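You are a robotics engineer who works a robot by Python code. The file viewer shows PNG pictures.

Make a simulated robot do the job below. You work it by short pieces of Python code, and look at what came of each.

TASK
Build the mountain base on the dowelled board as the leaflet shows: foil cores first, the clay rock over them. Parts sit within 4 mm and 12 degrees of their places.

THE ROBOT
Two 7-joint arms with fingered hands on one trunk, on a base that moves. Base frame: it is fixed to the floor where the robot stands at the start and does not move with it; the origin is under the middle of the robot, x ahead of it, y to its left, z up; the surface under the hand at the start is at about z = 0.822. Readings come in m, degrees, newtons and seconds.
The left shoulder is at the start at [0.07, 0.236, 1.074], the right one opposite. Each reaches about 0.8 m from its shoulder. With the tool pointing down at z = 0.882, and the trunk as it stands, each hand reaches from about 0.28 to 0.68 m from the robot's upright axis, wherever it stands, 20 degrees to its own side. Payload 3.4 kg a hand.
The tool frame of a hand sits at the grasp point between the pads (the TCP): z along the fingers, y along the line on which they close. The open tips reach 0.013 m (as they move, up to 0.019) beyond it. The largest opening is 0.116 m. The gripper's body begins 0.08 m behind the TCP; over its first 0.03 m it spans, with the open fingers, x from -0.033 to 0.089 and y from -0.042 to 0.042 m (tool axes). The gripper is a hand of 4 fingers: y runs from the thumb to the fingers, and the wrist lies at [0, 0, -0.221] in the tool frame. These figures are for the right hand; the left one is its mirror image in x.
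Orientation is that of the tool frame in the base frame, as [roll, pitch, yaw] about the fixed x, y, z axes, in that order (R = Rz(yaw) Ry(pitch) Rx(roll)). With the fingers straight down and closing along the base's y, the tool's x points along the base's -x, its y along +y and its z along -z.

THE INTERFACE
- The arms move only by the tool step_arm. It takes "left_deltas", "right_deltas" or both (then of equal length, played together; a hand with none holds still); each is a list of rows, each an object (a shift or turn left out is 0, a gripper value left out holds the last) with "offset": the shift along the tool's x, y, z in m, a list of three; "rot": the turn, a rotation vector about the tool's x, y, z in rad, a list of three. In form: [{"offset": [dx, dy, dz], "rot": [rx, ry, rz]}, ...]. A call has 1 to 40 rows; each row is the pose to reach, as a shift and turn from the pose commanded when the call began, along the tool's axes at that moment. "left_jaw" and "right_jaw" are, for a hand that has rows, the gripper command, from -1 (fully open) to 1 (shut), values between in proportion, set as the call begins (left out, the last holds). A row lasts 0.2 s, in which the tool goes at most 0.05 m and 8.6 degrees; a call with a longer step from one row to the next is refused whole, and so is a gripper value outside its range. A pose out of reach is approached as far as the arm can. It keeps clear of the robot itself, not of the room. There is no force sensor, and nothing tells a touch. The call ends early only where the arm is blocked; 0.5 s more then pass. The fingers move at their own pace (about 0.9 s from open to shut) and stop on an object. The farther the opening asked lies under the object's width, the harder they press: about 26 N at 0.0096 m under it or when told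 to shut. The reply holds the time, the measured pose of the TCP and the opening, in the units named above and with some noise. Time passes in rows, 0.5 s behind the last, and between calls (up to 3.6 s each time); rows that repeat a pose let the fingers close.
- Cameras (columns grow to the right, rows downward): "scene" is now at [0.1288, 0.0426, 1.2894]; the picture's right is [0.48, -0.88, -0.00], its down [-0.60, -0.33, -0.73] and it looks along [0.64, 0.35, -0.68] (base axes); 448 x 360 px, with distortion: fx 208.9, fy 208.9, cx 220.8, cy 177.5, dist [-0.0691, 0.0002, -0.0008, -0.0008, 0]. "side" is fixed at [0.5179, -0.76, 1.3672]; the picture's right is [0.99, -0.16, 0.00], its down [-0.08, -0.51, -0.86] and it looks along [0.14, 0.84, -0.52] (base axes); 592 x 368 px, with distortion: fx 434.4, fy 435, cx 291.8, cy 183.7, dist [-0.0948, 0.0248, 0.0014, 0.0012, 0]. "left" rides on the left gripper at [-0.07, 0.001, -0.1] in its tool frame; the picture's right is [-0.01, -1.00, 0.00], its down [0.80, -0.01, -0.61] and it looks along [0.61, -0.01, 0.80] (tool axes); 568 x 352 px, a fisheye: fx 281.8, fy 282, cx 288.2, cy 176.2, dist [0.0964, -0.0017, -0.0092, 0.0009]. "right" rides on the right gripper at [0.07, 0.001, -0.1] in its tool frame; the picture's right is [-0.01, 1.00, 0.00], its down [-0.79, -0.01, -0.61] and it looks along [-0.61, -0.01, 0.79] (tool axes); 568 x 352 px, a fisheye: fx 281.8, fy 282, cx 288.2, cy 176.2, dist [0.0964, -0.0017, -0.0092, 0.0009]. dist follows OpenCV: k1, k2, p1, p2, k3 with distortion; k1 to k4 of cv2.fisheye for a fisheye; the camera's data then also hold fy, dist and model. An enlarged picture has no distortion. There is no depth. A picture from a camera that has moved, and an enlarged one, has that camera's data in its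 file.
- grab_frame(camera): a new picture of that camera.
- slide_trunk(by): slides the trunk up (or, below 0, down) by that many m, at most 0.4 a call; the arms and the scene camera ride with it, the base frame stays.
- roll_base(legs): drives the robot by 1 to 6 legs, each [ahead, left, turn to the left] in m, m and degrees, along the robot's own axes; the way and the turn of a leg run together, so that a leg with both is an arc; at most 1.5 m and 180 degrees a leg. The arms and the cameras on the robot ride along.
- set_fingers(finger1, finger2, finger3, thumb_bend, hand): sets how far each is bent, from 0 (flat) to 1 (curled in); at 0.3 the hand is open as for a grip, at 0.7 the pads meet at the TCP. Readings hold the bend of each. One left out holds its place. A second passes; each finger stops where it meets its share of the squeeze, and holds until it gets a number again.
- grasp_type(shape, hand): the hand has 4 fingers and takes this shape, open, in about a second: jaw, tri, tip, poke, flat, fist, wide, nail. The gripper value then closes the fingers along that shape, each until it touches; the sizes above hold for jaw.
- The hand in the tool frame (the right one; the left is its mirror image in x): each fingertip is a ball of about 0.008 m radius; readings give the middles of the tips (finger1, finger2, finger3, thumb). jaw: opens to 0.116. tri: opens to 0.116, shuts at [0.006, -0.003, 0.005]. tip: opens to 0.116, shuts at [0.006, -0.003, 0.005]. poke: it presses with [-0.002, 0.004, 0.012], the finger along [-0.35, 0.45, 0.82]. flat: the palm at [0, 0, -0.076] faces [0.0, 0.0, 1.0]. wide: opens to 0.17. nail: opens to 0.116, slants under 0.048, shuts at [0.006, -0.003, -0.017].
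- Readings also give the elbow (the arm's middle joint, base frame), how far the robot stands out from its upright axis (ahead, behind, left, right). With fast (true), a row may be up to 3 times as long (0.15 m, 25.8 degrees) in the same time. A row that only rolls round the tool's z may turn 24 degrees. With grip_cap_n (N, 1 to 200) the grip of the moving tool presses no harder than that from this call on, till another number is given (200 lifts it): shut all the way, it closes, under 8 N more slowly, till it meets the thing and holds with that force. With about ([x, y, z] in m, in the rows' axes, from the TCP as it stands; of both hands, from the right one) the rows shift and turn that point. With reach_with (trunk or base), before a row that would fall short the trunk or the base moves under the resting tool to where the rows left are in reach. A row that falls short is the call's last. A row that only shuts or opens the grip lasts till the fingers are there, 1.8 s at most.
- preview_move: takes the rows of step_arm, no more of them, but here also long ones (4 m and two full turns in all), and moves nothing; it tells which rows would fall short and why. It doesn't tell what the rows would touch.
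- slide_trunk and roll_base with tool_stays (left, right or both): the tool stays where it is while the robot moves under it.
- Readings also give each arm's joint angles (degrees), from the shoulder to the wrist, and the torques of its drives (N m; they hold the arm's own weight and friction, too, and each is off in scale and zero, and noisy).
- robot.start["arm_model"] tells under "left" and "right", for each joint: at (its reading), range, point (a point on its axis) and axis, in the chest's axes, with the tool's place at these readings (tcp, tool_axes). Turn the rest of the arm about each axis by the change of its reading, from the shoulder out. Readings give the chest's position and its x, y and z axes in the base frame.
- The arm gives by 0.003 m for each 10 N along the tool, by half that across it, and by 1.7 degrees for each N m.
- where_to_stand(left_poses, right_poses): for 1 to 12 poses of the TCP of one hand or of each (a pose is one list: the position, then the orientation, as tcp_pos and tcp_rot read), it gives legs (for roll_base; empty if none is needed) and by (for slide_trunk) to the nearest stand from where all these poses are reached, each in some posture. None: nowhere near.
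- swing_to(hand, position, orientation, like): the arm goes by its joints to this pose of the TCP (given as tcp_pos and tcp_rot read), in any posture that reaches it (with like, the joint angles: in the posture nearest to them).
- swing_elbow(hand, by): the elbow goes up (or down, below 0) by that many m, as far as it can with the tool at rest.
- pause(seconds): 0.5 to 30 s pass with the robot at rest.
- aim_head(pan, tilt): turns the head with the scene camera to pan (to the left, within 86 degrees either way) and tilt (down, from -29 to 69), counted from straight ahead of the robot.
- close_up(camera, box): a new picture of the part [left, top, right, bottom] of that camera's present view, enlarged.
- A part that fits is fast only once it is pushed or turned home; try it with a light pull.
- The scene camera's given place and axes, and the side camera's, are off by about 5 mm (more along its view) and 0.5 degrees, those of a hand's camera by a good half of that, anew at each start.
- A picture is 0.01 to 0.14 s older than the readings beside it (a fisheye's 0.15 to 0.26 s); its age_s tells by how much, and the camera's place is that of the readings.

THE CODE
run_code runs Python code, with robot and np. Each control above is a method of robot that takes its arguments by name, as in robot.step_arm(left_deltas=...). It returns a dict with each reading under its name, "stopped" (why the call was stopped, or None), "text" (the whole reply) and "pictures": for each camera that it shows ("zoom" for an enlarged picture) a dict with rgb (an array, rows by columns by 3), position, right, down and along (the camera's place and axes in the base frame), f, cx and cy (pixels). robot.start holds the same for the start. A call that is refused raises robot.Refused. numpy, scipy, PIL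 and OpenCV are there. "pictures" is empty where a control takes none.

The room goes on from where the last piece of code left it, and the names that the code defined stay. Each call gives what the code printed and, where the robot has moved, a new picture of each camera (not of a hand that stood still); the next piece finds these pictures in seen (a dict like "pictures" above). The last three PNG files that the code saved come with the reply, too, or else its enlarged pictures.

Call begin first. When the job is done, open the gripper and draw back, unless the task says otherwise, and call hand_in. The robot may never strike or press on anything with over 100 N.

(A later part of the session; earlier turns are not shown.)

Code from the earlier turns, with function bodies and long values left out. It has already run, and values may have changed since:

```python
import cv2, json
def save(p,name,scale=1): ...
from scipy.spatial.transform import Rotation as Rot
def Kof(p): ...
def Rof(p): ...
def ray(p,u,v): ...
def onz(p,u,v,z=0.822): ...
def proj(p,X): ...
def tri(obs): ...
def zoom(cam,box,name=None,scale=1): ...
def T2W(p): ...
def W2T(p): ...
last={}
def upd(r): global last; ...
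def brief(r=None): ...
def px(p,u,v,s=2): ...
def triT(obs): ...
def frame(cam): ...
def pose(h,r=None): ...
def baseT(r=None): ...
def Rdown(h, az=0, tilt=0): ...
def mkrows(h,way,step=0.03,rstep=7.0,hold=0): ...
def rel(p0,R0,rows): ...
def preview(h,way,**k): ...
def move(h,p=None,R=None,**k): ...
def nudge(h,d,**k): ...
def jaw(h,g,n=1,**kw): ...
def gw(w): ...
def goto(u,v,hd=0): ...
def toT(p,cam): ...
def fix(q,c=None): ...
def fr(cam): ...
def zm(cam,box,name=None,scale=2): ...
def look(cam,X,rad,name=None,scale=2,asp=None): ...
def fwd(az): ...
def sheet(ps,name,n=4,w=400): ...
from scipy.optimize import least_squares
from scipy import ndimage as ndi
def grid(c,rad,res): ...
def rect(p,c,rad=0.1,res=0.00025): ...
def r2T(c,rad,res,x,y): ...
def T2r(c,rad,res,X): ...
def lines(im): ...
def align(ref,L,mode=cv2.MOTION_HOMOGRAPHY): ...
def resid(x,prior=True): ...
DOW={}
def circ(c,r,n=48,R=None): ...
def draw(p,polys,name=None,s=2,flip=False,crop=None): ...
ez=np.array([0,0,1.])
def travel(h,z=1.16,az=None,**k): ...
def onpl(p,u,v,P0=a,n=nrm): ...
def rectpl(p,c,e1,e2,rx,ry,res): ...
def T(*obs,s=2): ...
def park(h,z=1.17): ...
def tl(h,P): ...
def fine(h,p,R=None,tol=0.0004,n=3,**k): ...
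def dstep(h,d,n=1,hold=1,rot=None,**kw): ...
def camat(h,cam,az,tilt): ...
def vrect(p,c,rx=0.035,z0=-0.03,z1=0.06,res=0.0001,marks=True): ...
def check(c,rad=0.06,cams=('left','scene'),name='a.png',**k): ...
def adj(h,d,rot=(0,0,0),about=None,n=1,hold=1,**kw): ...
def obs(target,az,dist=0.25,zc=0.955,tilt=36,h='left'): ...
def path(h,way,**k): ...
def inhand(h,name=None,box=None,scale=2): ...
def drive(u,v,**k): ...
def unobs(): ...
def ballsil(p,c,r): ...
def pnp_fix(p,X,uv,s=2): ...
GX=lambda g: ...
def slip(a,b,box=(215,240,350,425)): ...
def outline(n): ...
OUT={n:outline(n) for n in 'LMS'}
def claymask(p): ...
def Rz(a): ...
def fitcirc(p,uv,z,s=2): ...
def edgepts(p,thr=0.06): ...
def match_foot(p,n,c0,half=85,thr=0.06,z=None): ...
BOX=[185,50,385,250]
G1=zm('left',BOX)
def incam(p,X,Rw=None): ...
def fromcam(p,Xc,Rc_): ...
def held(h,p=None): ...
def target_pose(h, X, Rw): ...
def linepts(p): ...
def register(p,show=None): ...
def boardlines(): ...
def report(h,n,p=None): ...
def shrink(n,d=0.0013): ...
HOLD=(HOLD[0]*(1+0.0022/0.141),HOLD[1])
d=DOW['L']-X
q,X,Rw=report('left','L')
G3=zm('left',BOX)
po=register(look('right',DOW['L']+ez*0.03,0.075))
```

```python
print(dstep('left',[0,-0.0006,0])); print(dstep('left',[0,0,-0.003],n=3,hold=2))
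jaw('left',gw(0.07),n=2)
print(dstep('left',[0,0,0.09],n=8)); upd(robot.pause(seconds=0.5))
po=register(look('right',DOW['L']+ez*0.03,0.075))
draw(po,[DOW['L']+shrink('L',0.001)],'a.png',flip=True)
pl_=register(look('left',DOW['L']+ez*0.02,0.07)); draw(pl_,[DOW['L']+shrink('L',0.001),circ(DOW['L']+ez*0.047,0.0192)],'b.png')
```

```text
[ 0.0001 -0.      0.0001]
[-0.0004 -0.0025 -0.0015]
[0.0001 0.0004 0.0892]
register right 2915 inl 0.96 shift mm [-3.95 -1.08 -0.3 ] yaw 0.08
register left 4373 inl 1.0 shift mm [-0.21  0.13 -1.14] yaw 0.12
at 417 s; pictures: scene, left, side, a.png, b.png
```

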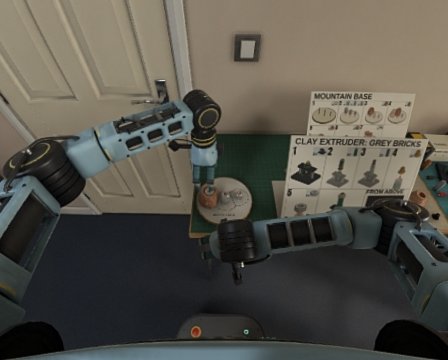

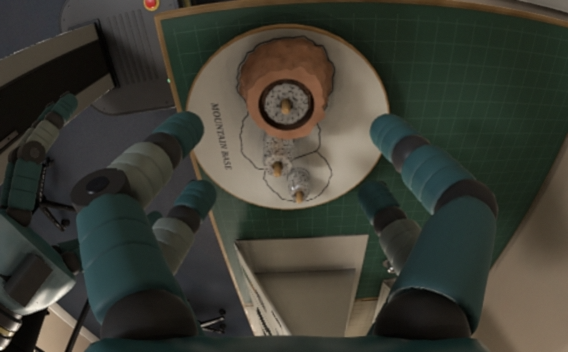

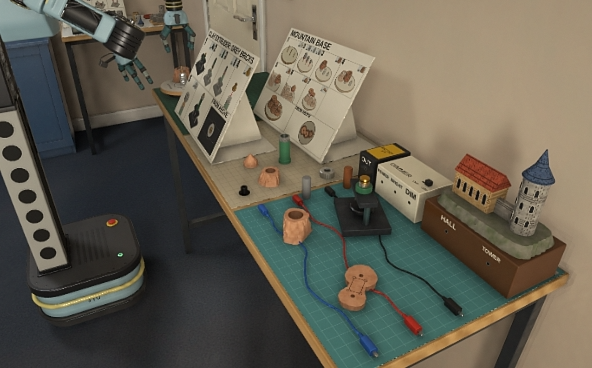

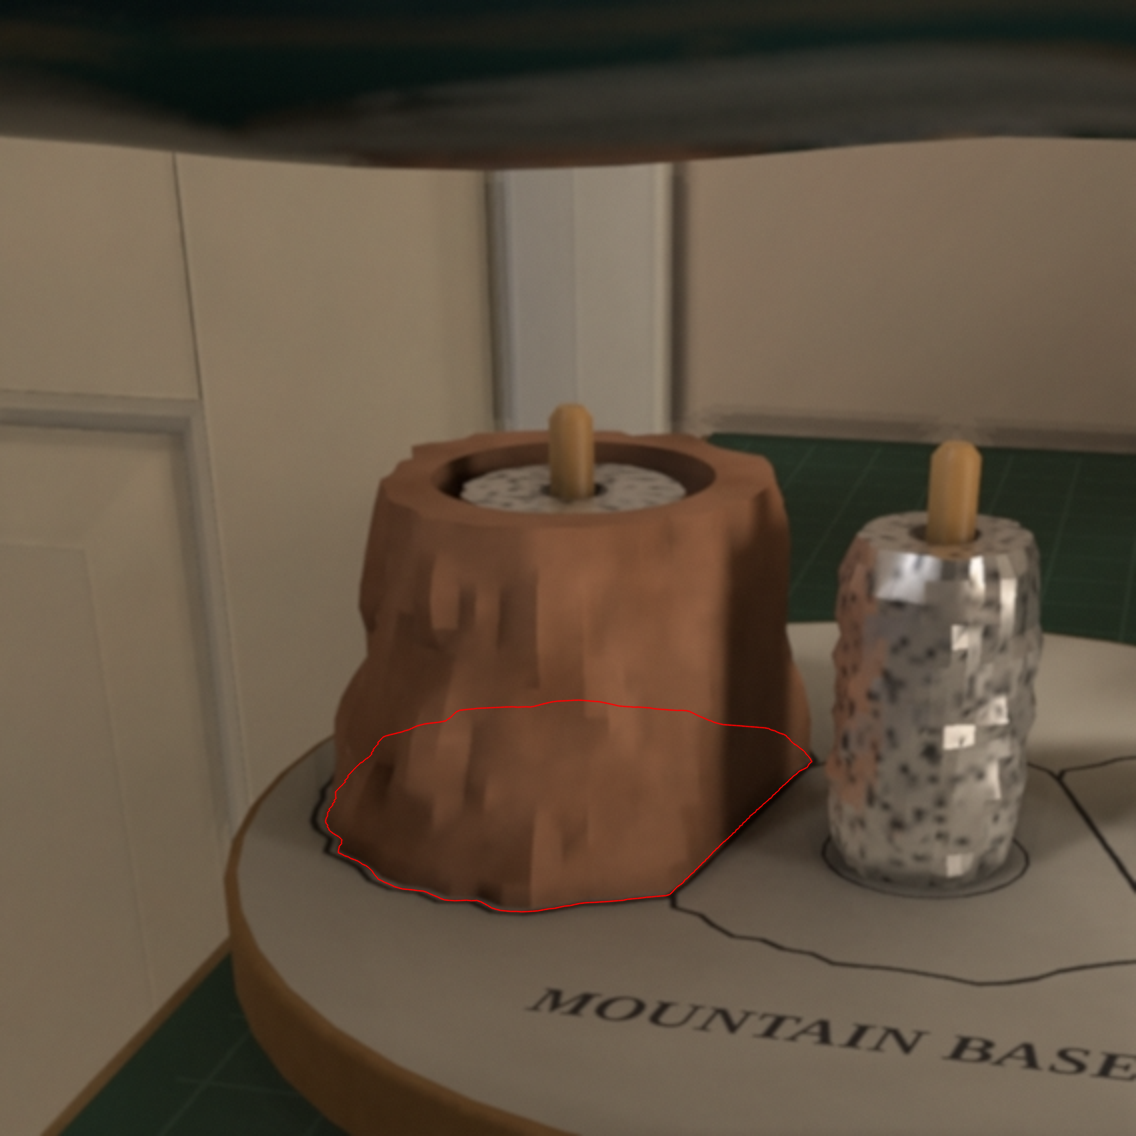

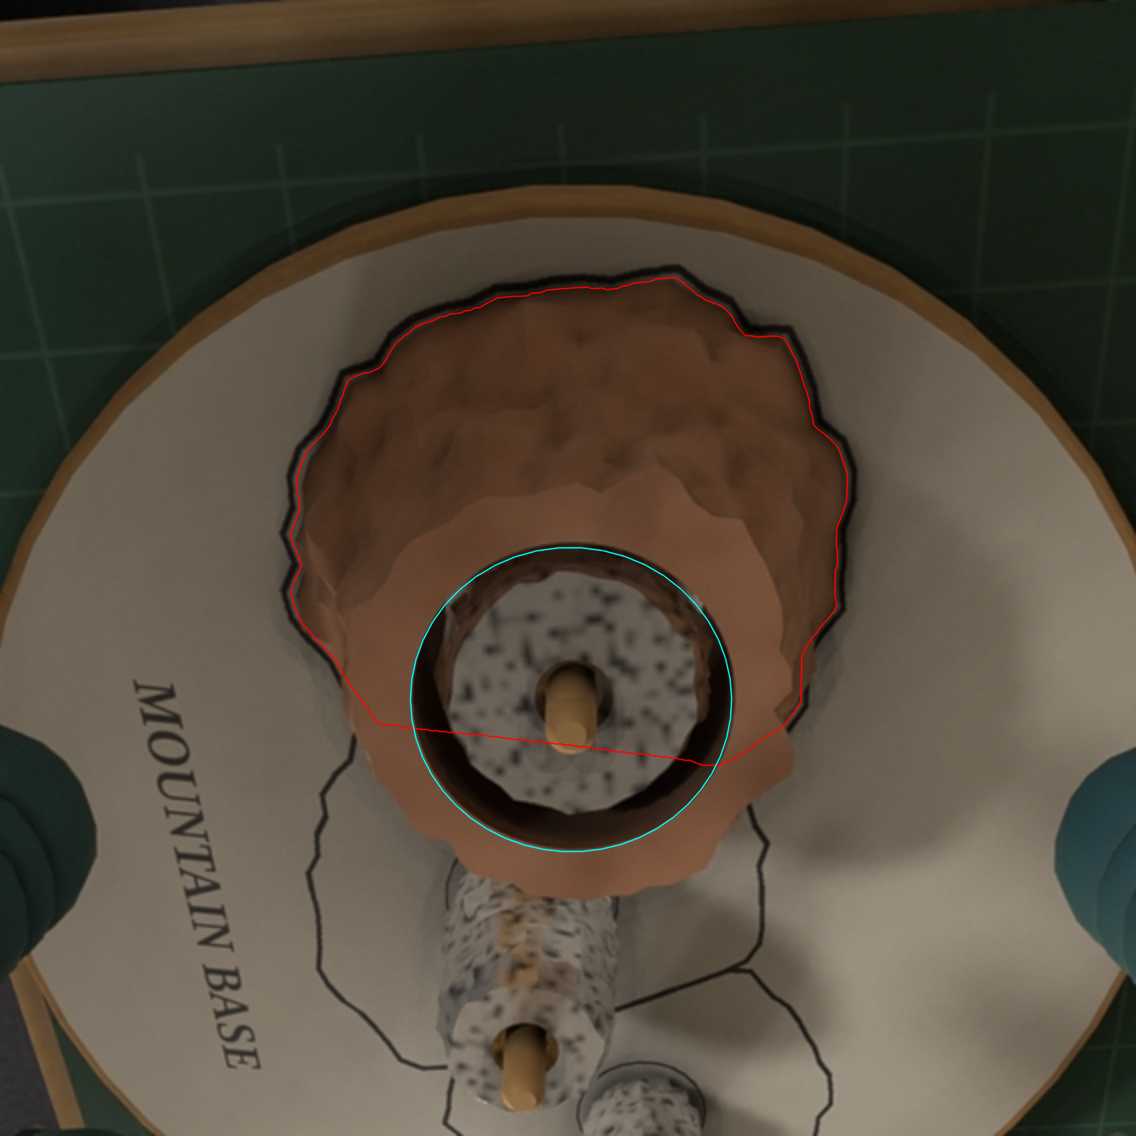

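```python
def unobsR():
    b=baseT(); p,R=pose('right')
    path('right',[(p+[0.0,-0.03,0.05],Rdown('right',25,12)),([0.46,b[1]-0.17,1.08],Rdown('right',45))]); park('right')
unobsR()
path('left',[([0.56,0.88,1.10],Rdown('left',-45))],left_jaw=-1); park('left')
drive(0.10,-0.34)
upd(robot.aim_head(pan=10,tilt=50))
SM0=np.array([0.584,-0.249,0.84])
V0=look('scene',SM0,0.06,'b.png')
path('left',[([0.53,-0.15,1.08],Rdown('left',-50)),([0.575,-0.235,0.97],Rdown('left',-60))]); upd(robot.pause(seconds=1)); brief()
V1=look('left',SM0,0.06,'a.png')
```

```text
t 433.9 stopped None base [0.202, -0.2964, 18.6] baseT [ 0.1023 -0.3438] chest z 1.2571
  left T [ 0.4314 -0.0394  1.171 ] rpyT [-179.9    0.     0.1] w 0.116 q [102.7, 81.5, -74.4, 129.1, 110.1, -110.2, -39.0]
  right T [ 0.4325 -0.637   1.1706] rpyT [ 179.9   -0.2 -120.1] w 0.1157 q [95.4, 81.7, -66.3, 130.4, -69.6, 111.3, 83.4]
t 439.4 stopped None base [0.2021, -0.2964, 18.6] baseT [ 0.1024 -0.3438] chest z 1.256
  left T [ 0.575  -0.2373  0.9691] rpyT [179.8  -0.1 -59.8] w 0.116 q [81.7, 33.1, -90.7, 96.5, 82.5, -85.4, -86.6]
  right T [ 0.4322 -0.6378  1.1698] rpyT [ 179.8   -0.2 -120.1] w 0.1157 q [95.5, 81.8, -66.2, 130.5, -69.4, 111.4, 83.4]
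at 439 s; pictures: scene, right, left, side, b.png, a.png
```

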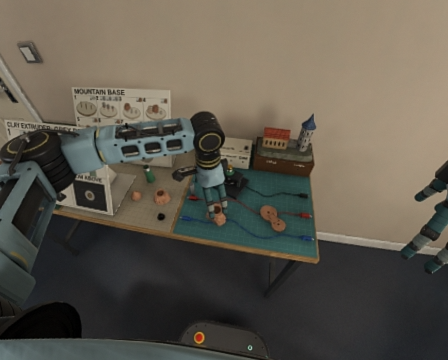

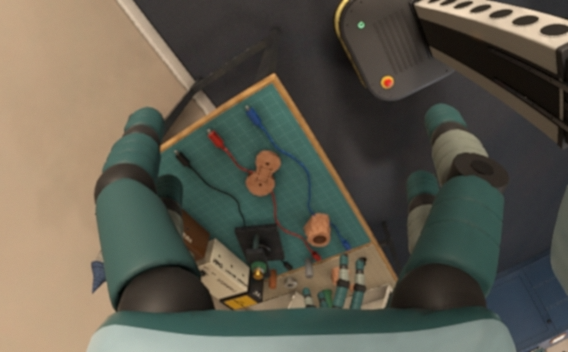

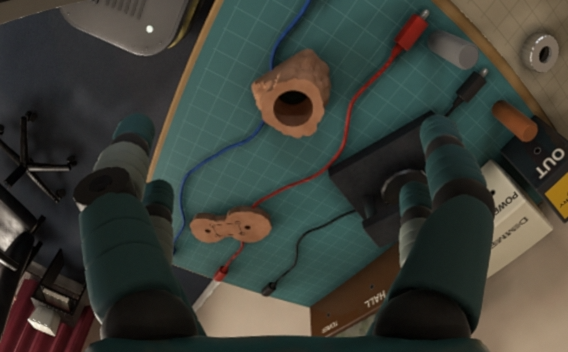

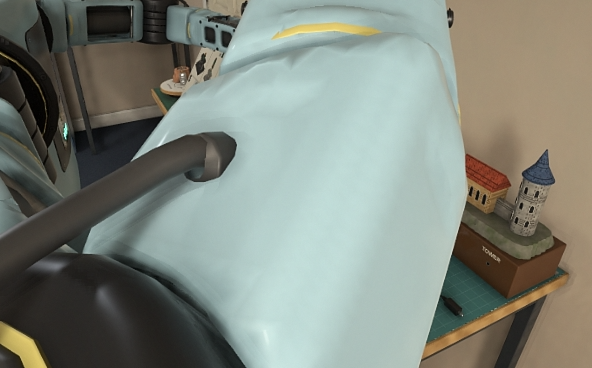

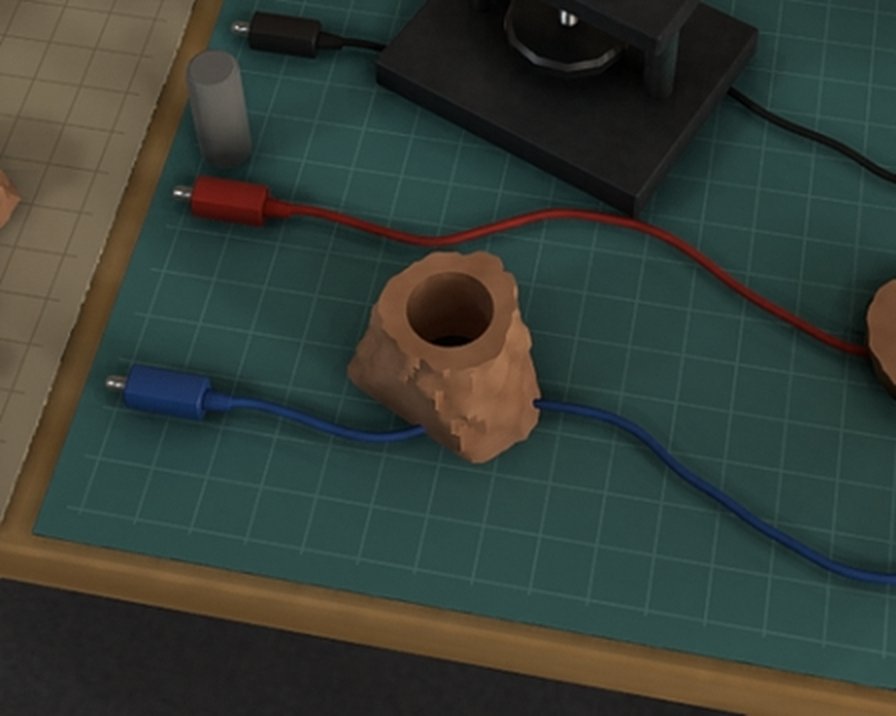

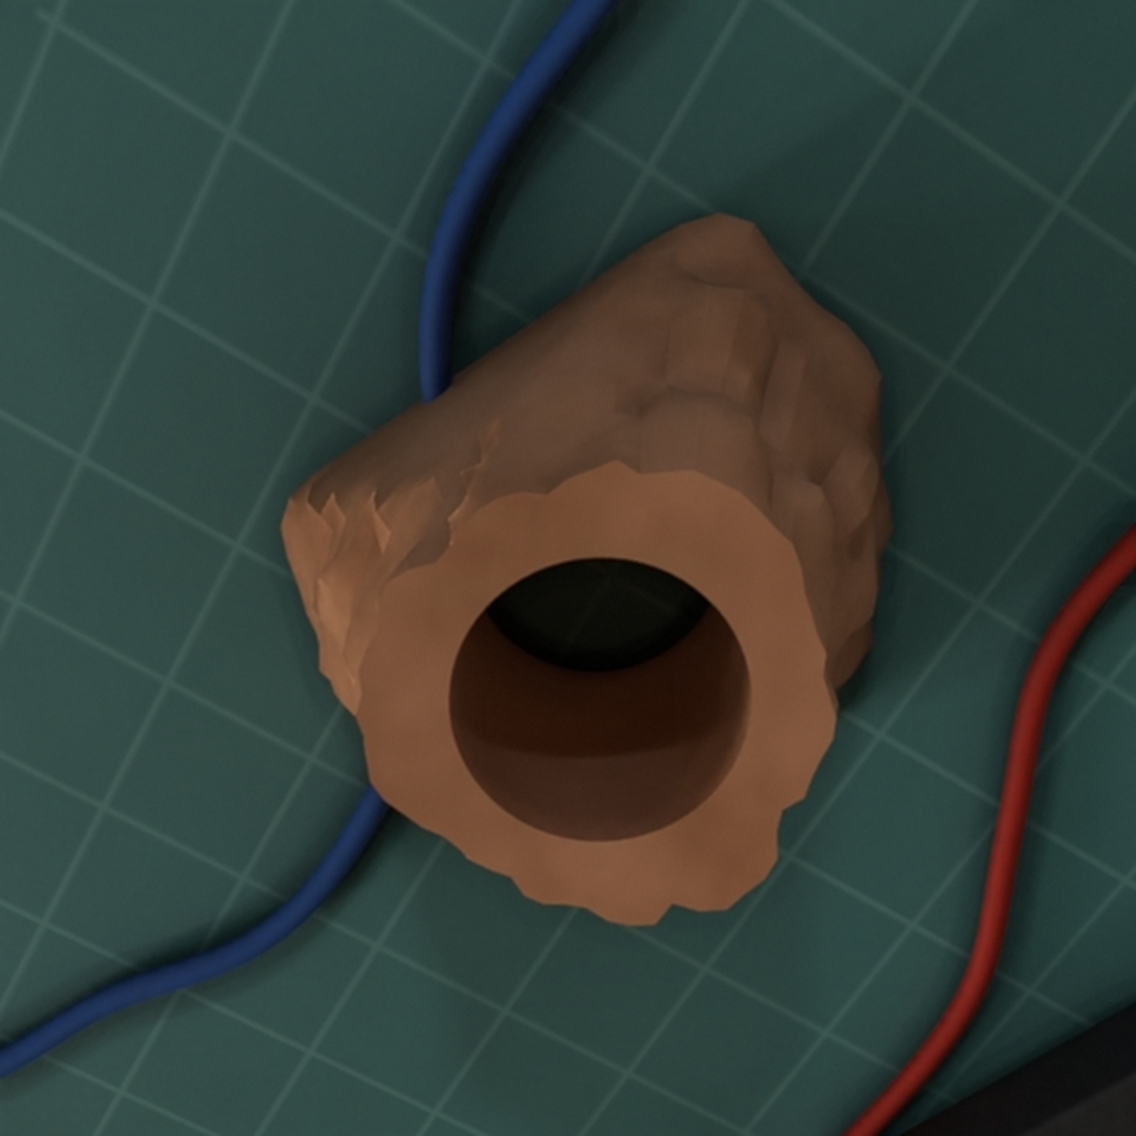

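```python
ZT=0.8185
c0,r0=fitcirc(V1,[(449,699),(751,696),(600,557),(600,841)],ZT+0.046); print(c0,r0); c0[2]=ZT
xM,sd,E=match_foot(V1,'M',c0,half=80); print(xM,sd)
cM=np.array([xM[0],xM[1],ZT]); pl=[cM+shrink('M',0.001)@Rz(xM[2]).T,circ(cM+ez*0.046,r0)]
draw(V1,pl,'a.png'); draw(V0,pl,'b.png')
```

```text
[ 0.5872 -0.2477  0.8645] 0.015416697778554053
[  0.5871  -0.2479 224.7432  -0.0011] 0.00018833475641317473
at 439 s; pictures: a.png, b.png
```

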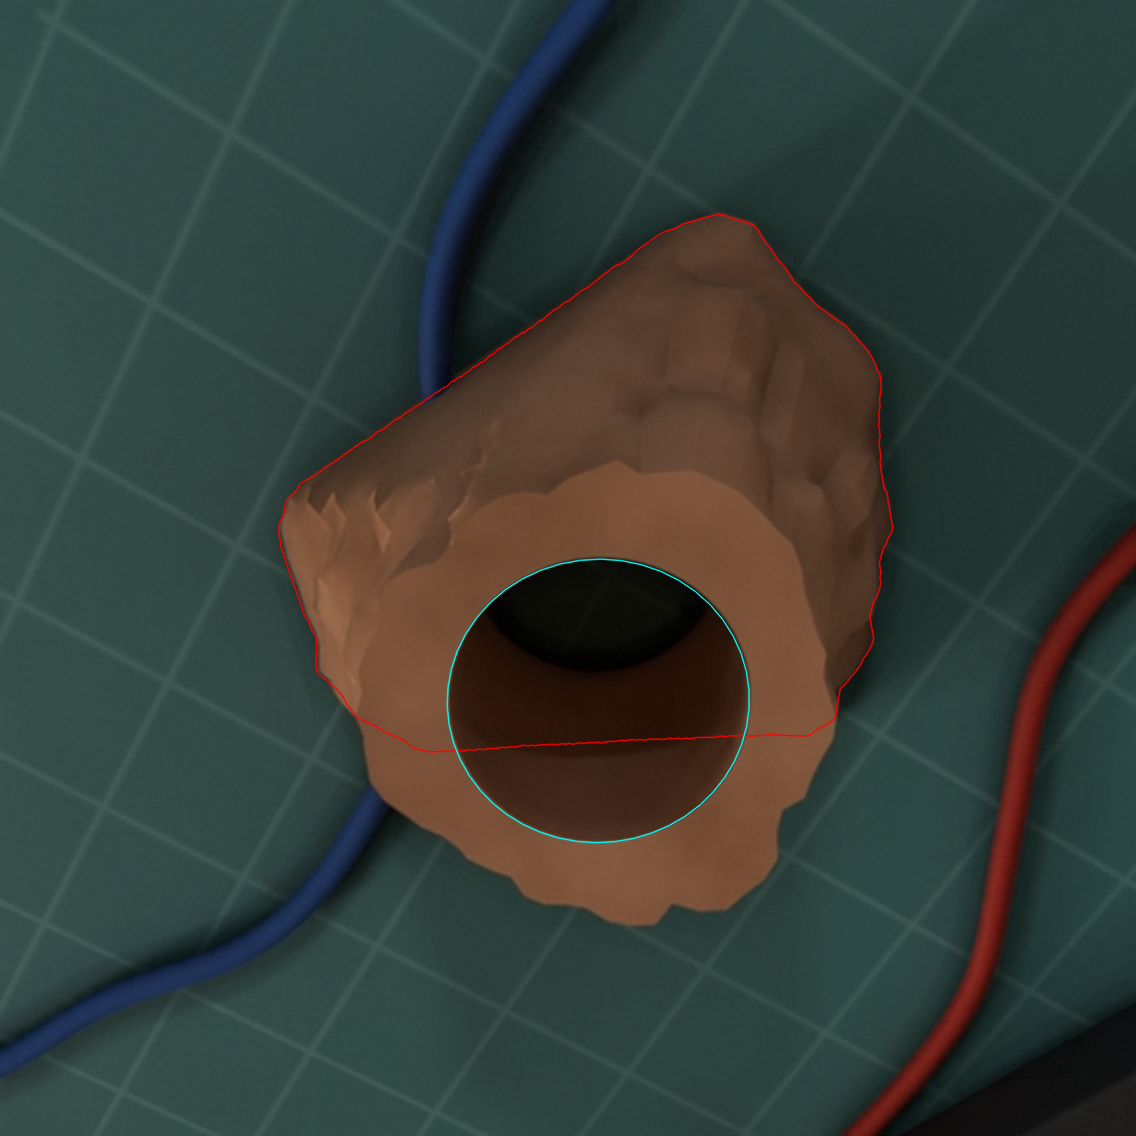

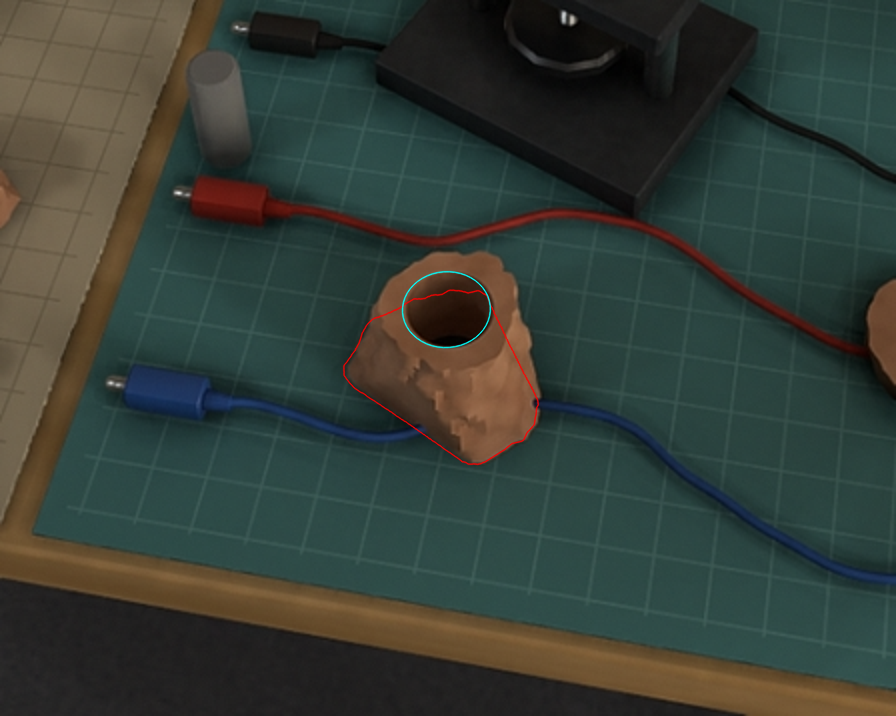

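```python
azp=78.8+xM[2]-360; RG=Rdown('left',azp)
path('left',[([cM[0],cM[1],0.91],RG)],step=0.02,left_jaw=gw(0.068)); upd(robot.pause(seconds=0.7))
V2=look('left',cM+ez*0.02,0.06); x2,sd,E=match_foot(V2,'M',cM,half=70); print(x2,sd)
move('left',np.array([x2[0],x2[1],0.8605]),None,step=0.008,hold=1); brief()
G0=zm('left',BOX); print(match_foot(G0,'M',np.array([x2[0],x2[1],ZT]),half=55)[:2])
r=jaw('left',1,grip_cap_n=16); upd(robot.pause(seconds=0.7)); print(last['left_width'],last['left_fingertips'])
G1=zm('left',BOX); x3,sd,E=match_foot(G1,'M',np.array([x2[0],x2[1],ZT]),half=50); print(x3,sd)
print(dstep('left',[0,0,0.025],n=5)); G2=zm('left',BOX); print(last['left_width'],last['left_fingertips'])
save(np.hstack([G0['rgb'],G1['rgb'],G2['rgb']]),'a.png',1.0)
```

```text
[  0.5867  -0.2482 224.7854  -0.001 ] 0.00018571941660381003
t 443.5 stopped None base [0.2021, -0.2964, 18.6] baseT [ 0.1024 -0.3438] chest z 1.2567
  left T [ 0.5875 -0.2496  0.8619] rpyT [180.    0.2 -56.6] w 0.068 q [71.9, 25.4, -96.4, 82.9, 74.9, -74.4, -86.7]
  right T [ 0.4321 -0.6379  1.1697] rpyT [ 179.8   -0.1 -120.1] w 0.1157 q [95.4, 82.0, -66.3, 130.7, -69.6, 111.2, 83.4]
(array([  0.5873,  -0.2496, 224.9732,  -0.0005]), np.float64(0.0002539738480769539))
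0.0379 [[-0.0195, 0.0252, 0.0038], [0.0189, 0.0263, 0.0053], [0.0187, -0.0262, 0.0054], [-0.0192, -0.0263, 0.0043]]
[  0.5868  -0.2504 225.9264  -0.    ] 0.00022039738070384033
[-0.0015  0.      0.0246]
0.0379 [[-0.0195, 0.0252, 0.0038], [0.0189, 0.0263, 0.0053], [0.0186, -0.0248, 0.0047], [-0.0192, -0.0263, 0.0043]]
at 447 s; pictures: scene, left, side, a.png
```

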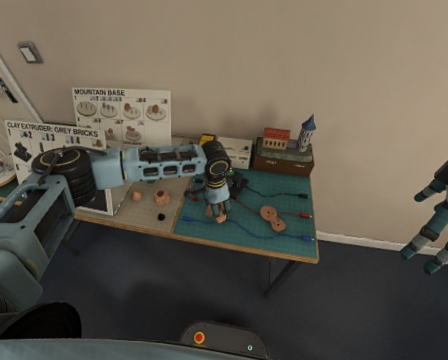

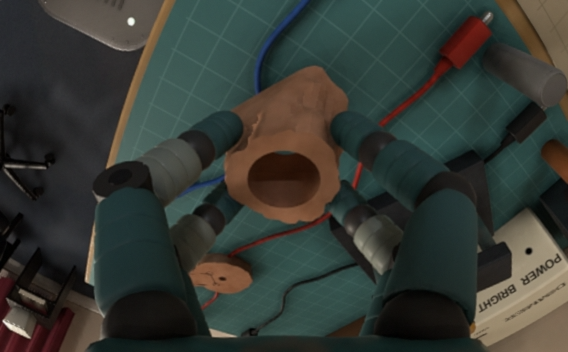

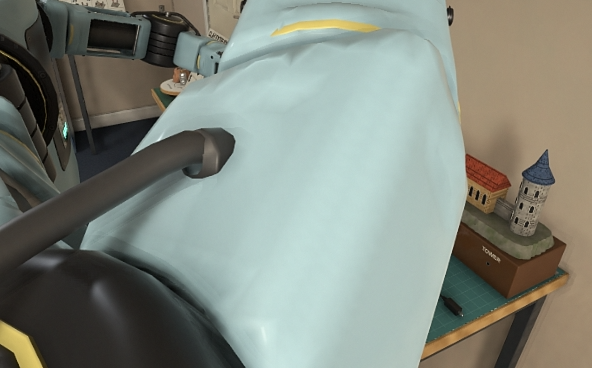

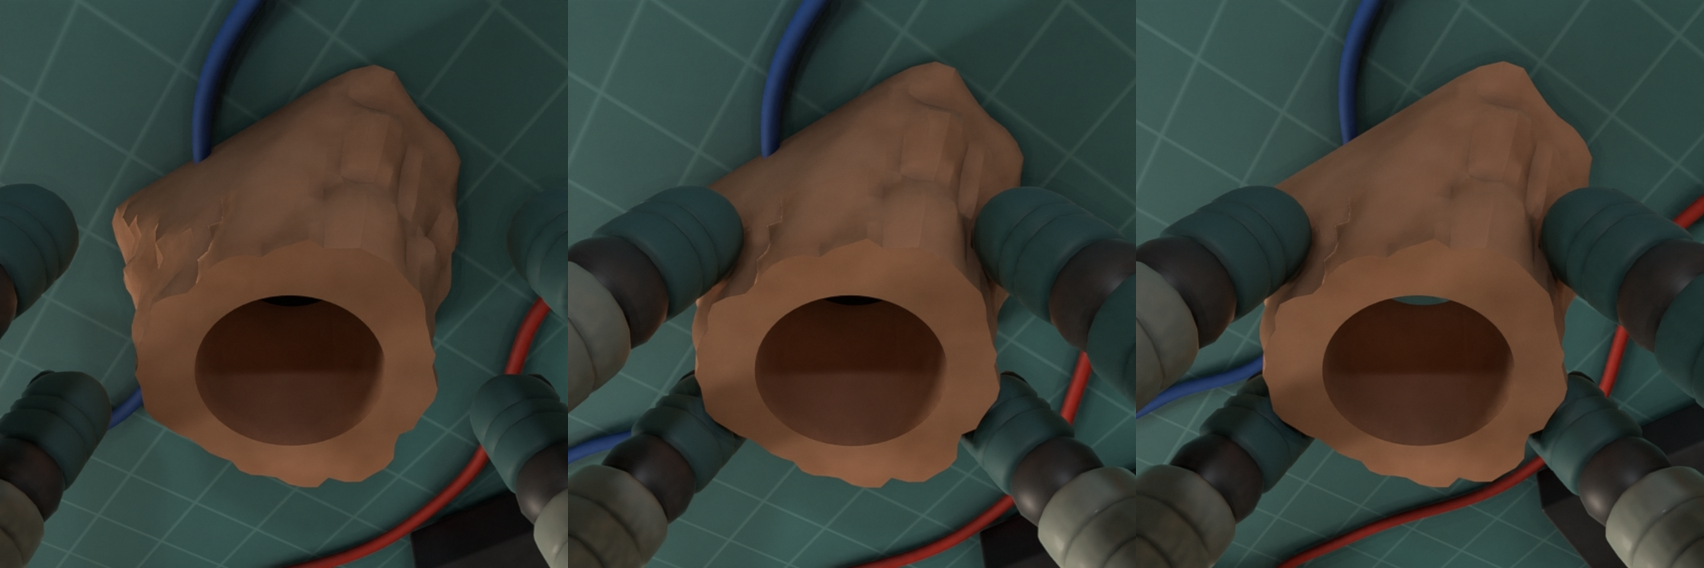

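```python
def findedge(p,P,Tn,k=6):
    uv=proj(p,P); uv2=proj(p,P+Tn*0.0005); t=uv2-uv; t/=np.linalg.norm(t,axis=1)[:,None]+1e-9; n=np.c_[-t[:,1],t[:,0]]
    if 'lg' not in p: p['lg']=cv2.GaussianBlur(np.log(p['rgb'].astype(np.float32)+12),(0,0),0.9)
    s=np.arange(-k,k+0.01,0.25); Q=uv[:,None]+n[:,None]*s[None,:,None]
    V=np.stack([ndi.map_coordinates(p['lg'][...,c],[Q[...,1],Q[...,0]],order=1,mode='nearest') for c in range(3)],-1)
    G=np.gradient(V,axis=1); g=np.sqrt((G.mean(-1))**2+16*((G-G.mean(-1,keepdims=True))**2).mean(-1))*np.exp(-0.5*(s/k)**2)
    i=g.argmax(1); Hh,Ww=p['rgb'].shape[:2]
    ok=(g.max(1)>0.006)&(i>0)&(i<len(s)-1)&(uv[:,0]>5)&(uv[:,1]>5)&(uv[:,0]<Ww-5)&(uv[:,1]<Hh-5)
    return uv+n*s[i][:,None],n,ok
def track(views,X,Rw,ks=(8,5,3,3),tiltsd=2.0,possd=0.004):
    # views: list of (picture, points, tangents) in the part's frame
    X0,R0=X.copy(),Rw.copy(); x=np.zeros(6)
    ps=lambda x:(X0+x[:3],Rot.from_rotvec(x[3:]).as_matrix()@R0)
    for k in ks:
        X,Rw=ps(x); O=[]
        for p,P,Tn in views:
            e,n,ok=findedge(p,X+P@Rw.T,Tn@Rw.T,k); O.append((p,P[ok],e[ok],n[ok]))
        def res(x):
            X,Rw=ps(x); return np.concatenate([((proj(p,X+P@Rw.T)-e)*n).sum(1)/0.5 for p,P,e,n in O]+[x[:3]/possd*3,x[3:5]/np.radians(tiltsd)*3])
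        s_=least_squares(res,x,x_scale=[.001]*3+[.02]*3,loss='cauchy'); x=s_.x
    r_=np.abs(s_.fun[:-5])*0.5; print('track n',len(r_),'med px',np.median(r_).round(2),'inl',(r_<1).mean().round(2)); return ps(x)
def tang(P): 
    t=np.gradient(P,axis=0); return t/np.linalg.norm(t,axis=1)[:,None]
HS=dict(L=(0.046,0.0192),M=(0.046,0.0154),S=(0.028,0.0129))
def sleeve_model(n,p,X,Rw,half=50,hole=True):
    P=shrink(n,0.001)[:-1]; P=ndi.gaussian_filter1d(P,0.7,axis=0,mode='wrap'); Tn=tang(ndi.gaussian_filter1d(P,1.5,axis=0,mode='wrap'))
    d=Rw.T@(p['position']-X); a=np.arctan2(P[:,1],P[:,0])-np.arctan2(d[1],d[0]); k=np.cos(a)>np.cos(np.radians(half)); P,Tn=P[k],Tn[k]
    if hole:
        C=circ([0,0,HS[n][0]],HS[n][1],90); P=np.vstack([P,C]); Tn=np.vstack([Tn,tang(C)])
    return p,P,Tn
X,Rw=np.array([x3[0],x3[1],ZT]),Rz(x3[2])
X,Rw=track([sleeve_model('M',G1,X,Rw,45)],X,Rw); print(X,Rot.from_matrix(Rw).as_euler('xyz',degrees=True))
HOLD=incam(G1,X,Rw)
p,R=pose('left')
path('left',[([p[0],p[1],0.98],None),([0.53,-0.14,1.10],Rdown('left',-20)),([0.47,-0.07,1.17],Rdown('left',40))],step=0.025)
drive(0.10,0.68)
upd(robot.aim_head(pan=0,tilt=52))
topM=DOW['M']+ez*0.044
pt,Rt=target_pose('left',DOW['M']+ez*0.064,np.eye(3)); print(pt)
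wl=[([0.55,0.84,1.12],Rt),(pt+ez*0.06,None),(pt,None)]
t=preview('left',wl+[(pt-ez*0.064,None)]); print(t[:200]); assert 'every row' in t
wr=[([0.44,0.50,1.08],Rdown('right',25)),obs(topM,8,0.28,0.965,26,'right')]
t=preview('right',wr); print(t[:300])
```

```text
track n 179 med px 0.24 inl 0.96
[ 0.5856 -0.2491  0.8189] [  -0.5812   -0.3106 -135.3703]
t 458.8 stopped None base [-0.1078, 0.6848, 18.5] baseT [0.1055 0.6852] chest z 1.2587
  left T [0.4675 0.9644 1.1682] rpyT [179.8  -0.1  40.1] w 0.0373 q [98.5, 71.8, -73.4, 123.1, 106.2, -108.6, 3.4]
  right T [0.4347 0.3948 1.1704] rpyT [ 179.8   -0.2 -119.8] w 0.1157 q [94.8, 82.1, -66.4, 130.9, -70.0, 110.7, 83.2]
[0.6025 0.7099 0.9582]
every row is in reach
left fingertips at the last pose, as now bent (base frame): [[0.386, 0.843, 0.891], [0.384, 0.881, 0.891], [0.332, 0.875, 0.89], [0.336, 0.837, 0.891]]
every row is in reach
right fingertips at the last pose, as now bent (base frame): [[0.161, 0.835, 0.892], [0.192, 0.85, 0.909], [0.25, 0.731, 0.909], [0.219, 0.716, 0.892]]
at 460 s; pictures: scene, right, left, side
```

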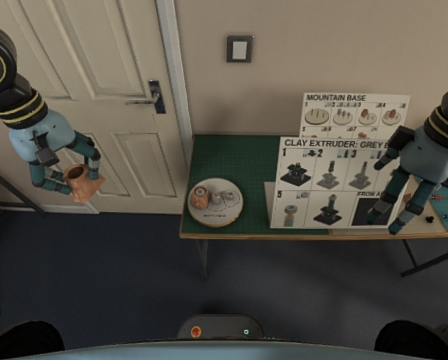

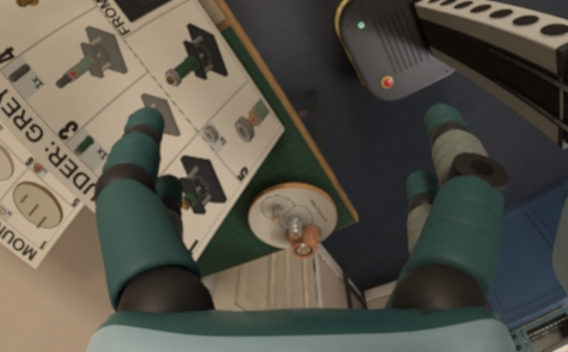

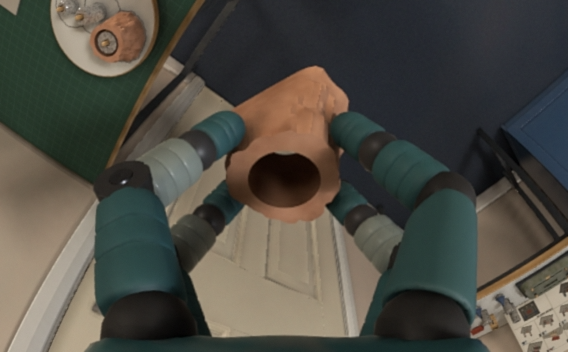

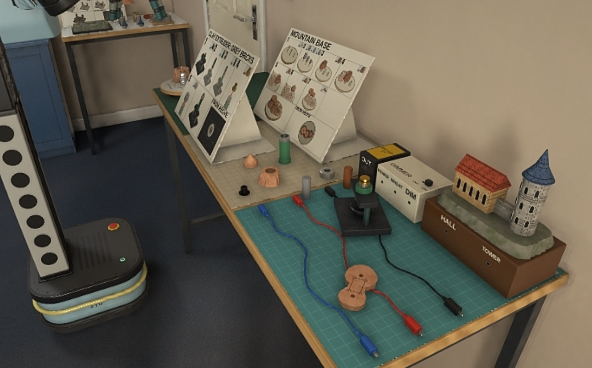

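```python
path('right',wr); path('left',wl,step=0.025); upd(robot.pause(seconds=1)); brief()
def measure(h,n,oh,show=True,half=45,ohalf=60):
    global HOLD
    q=register(zm(h,[150,0,420,250])); X,Rw=held(h,q)
    po=register(look(oh,X+ez*0.0,0.07))
    X,Rw=track([sleeve_model(n,q,X,Rw,half),sleeve_model(n,po,X,Rw,ohalf,hole=False)],X,Rw)
    HOLD=incam(q,X,Rw)
    print('foot - dowel mm',((X-DOW[n])*1000).round(2),'rot',Rot.from_matrix(Rw).as_rotvec(degrees=True).round(2))
    if show:
        pl=boardlines()+[X+shrink(n,0.001)@Rw.T,X+circ([0,0,HS[n][0]],HS[n][1])@Rw.T]
        draw(po,pl,'a.png',flip=True); draw(q,pl,'b.png',flip=True)
    return X,Rw
X,Rw=measure('left','M','right')
```

```text
t 469.0 stopped None base [-0.1078, 0.6848, 18.5] baseT [0.1055 0.6852] chest z 1.2597
  left T [0.6017 0.7087 0.9573] rpyT [-179.3   -0.4   78.7] w 0.0373 q [80.9, 12.9, -92.0, 75.9, 82.5, -84.7, 51.4]
  right T [0.4315 0.683  0.9048] rpyT [-179.7   26.  -171.6] w 0.1157 q [39.5, 24.2, -85.2, 126.9, -164.1, 100.4, 172.6]
register left 4987 inl 0.98 shift mm [-0.76  0.5   0.08] yaw 0.05
register right 3515 inl 0.88 shift mm [-3.53 -1.97  1.5 ] yaw 0.25
track n 301 med px 0.25 inl 0.95
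foot - dowel mm [-2.36 -0.92 62.35] rot [-0.19  0.21 -0.45]
at 469 s; pictures: scene, right, left, side, a.png, b.png
```

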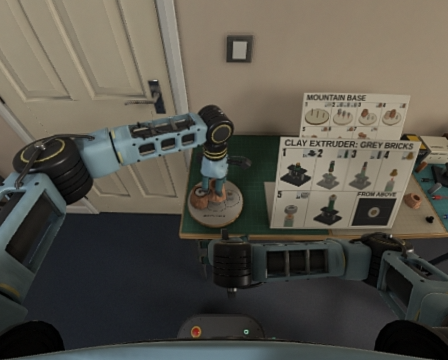

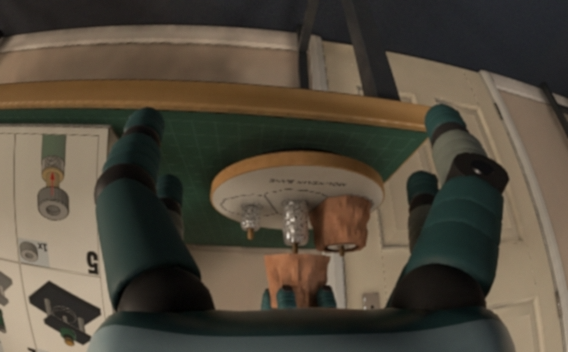

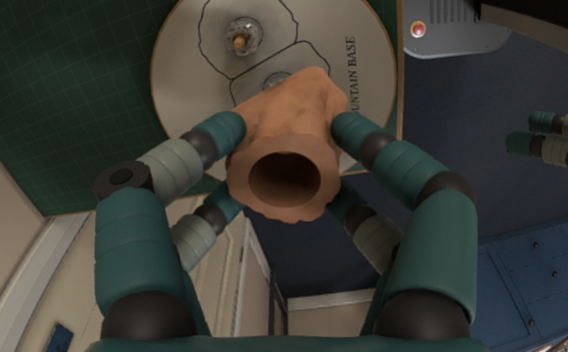

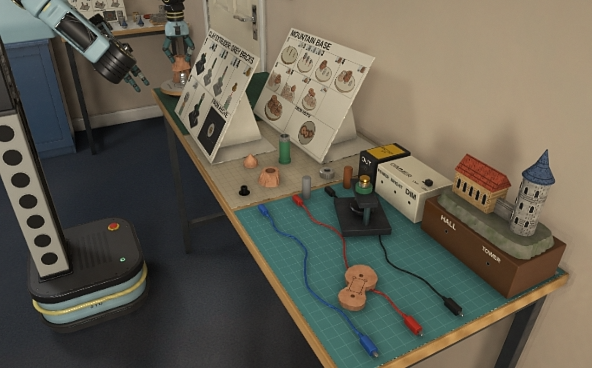

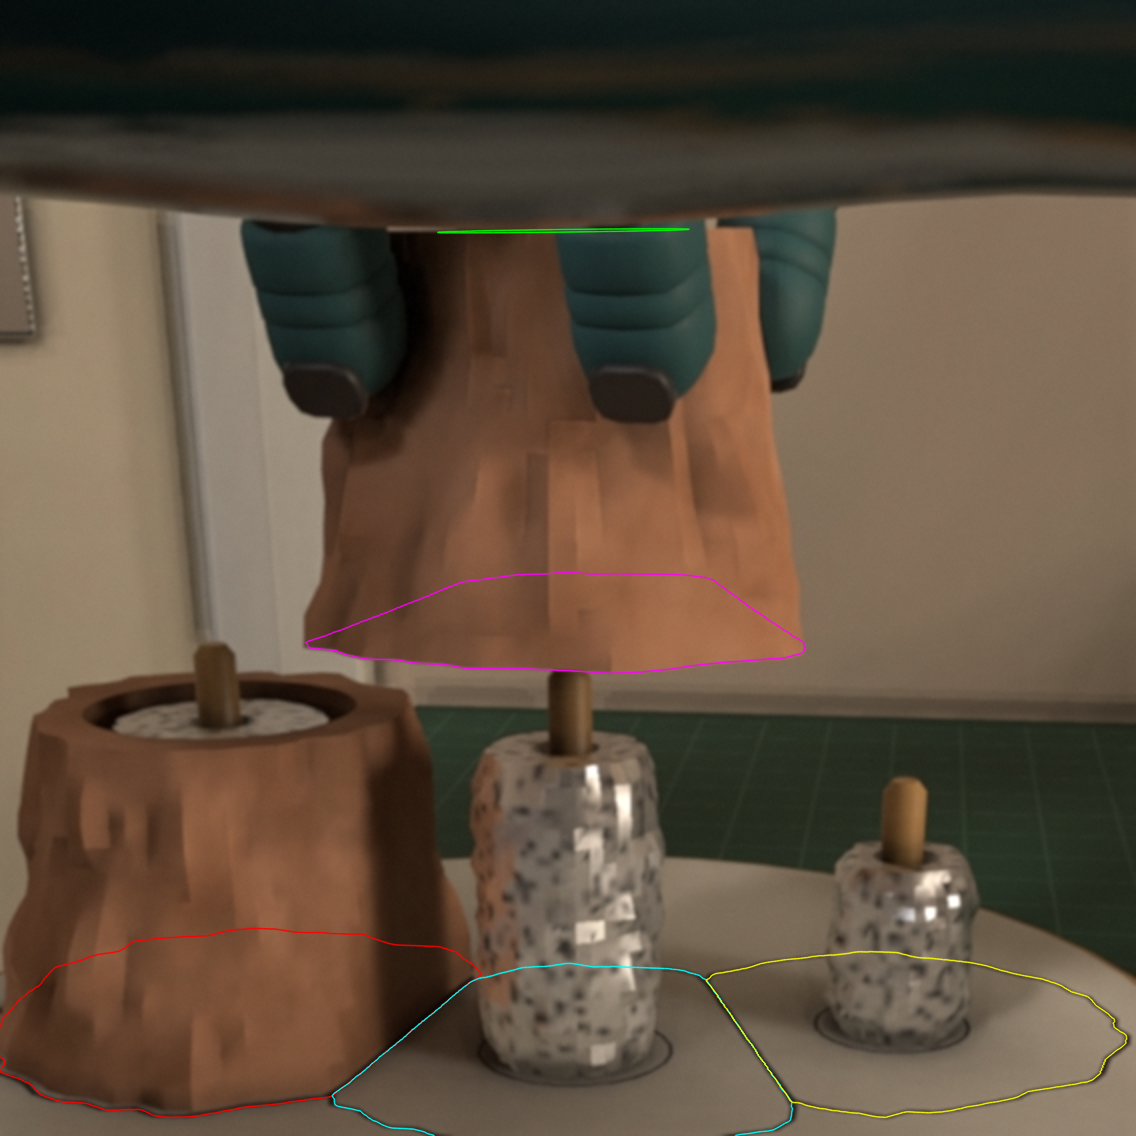

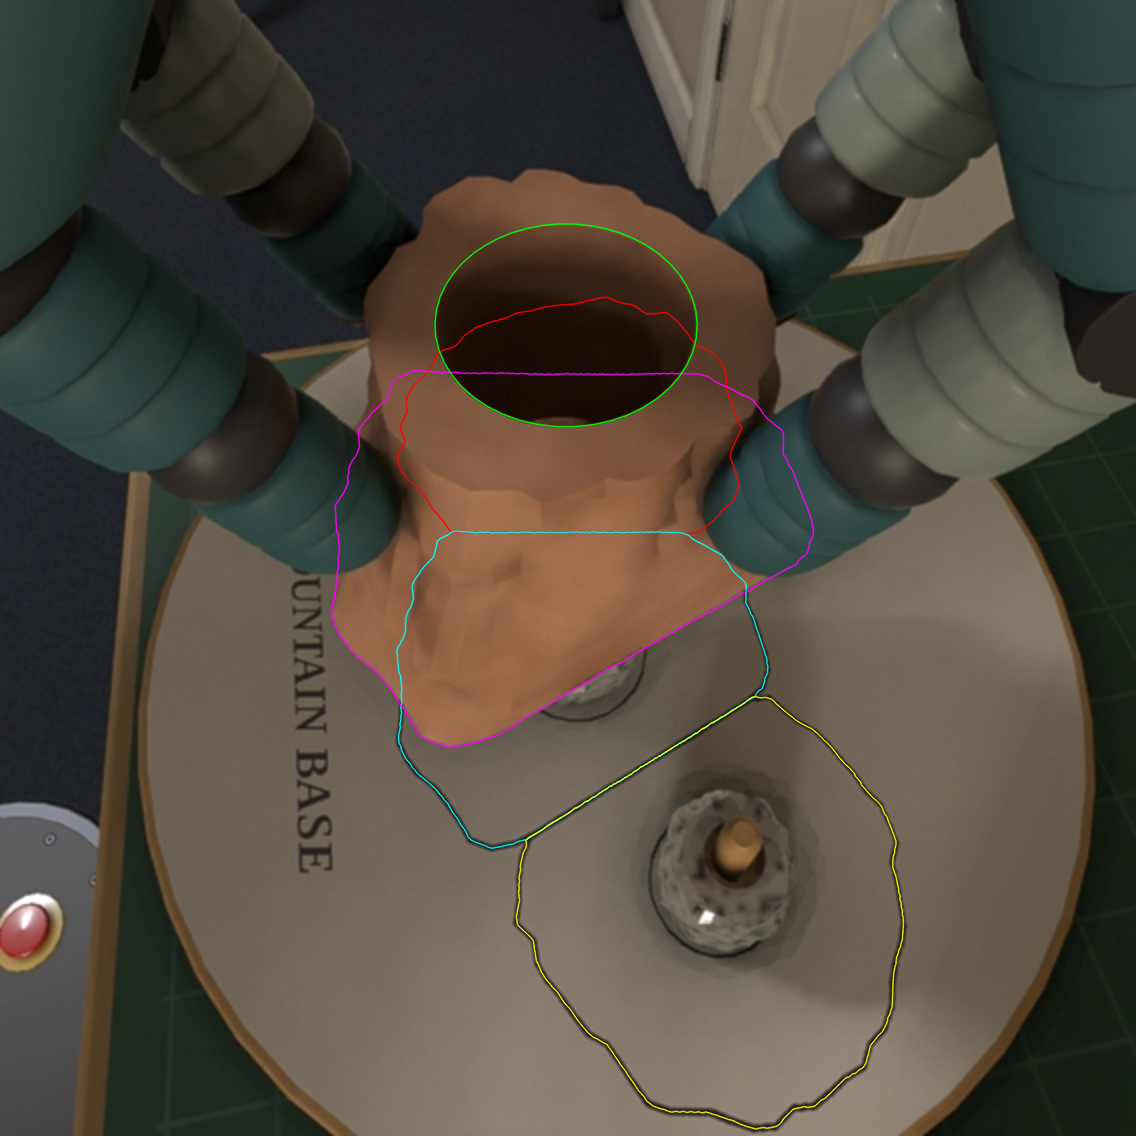

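```python
def servo(h,X,Rw,goal,n=3,gain=1.0,**kw):
    p,R=pose(h); rot=-Rot.from_matrix(Rw).as_rotvec(degrees=True); rot[np.abs(rot)<0.25]=0
    return adj(h,(np.array(goal)-X)*gain,rot=rot,about=X-p,n=n,**kw)
bias=fwd(-101)*0.0004
servo('left',X,Rw,DOW['M']+bias+ez*0.050,n=4); upd(robot.pause(seconds=0.5))
X,Rw=measure('left','M','right')
```

```text
register left 4725 inl 0.98 shift mm [-0.93  0.03  0.44] yaw 0.06
register right 5090 inl 0.91 shift mm [-3.73 -2.7   1.63] yaw 0.38
track n 300 med px 0.25 inl 0.94
foot - dowel mm [ 0.21 -0.29 49.39] rot [-0.47  0.25  0.32]
at 471 s; pictures: scene, left, side, a.png, b.png
```

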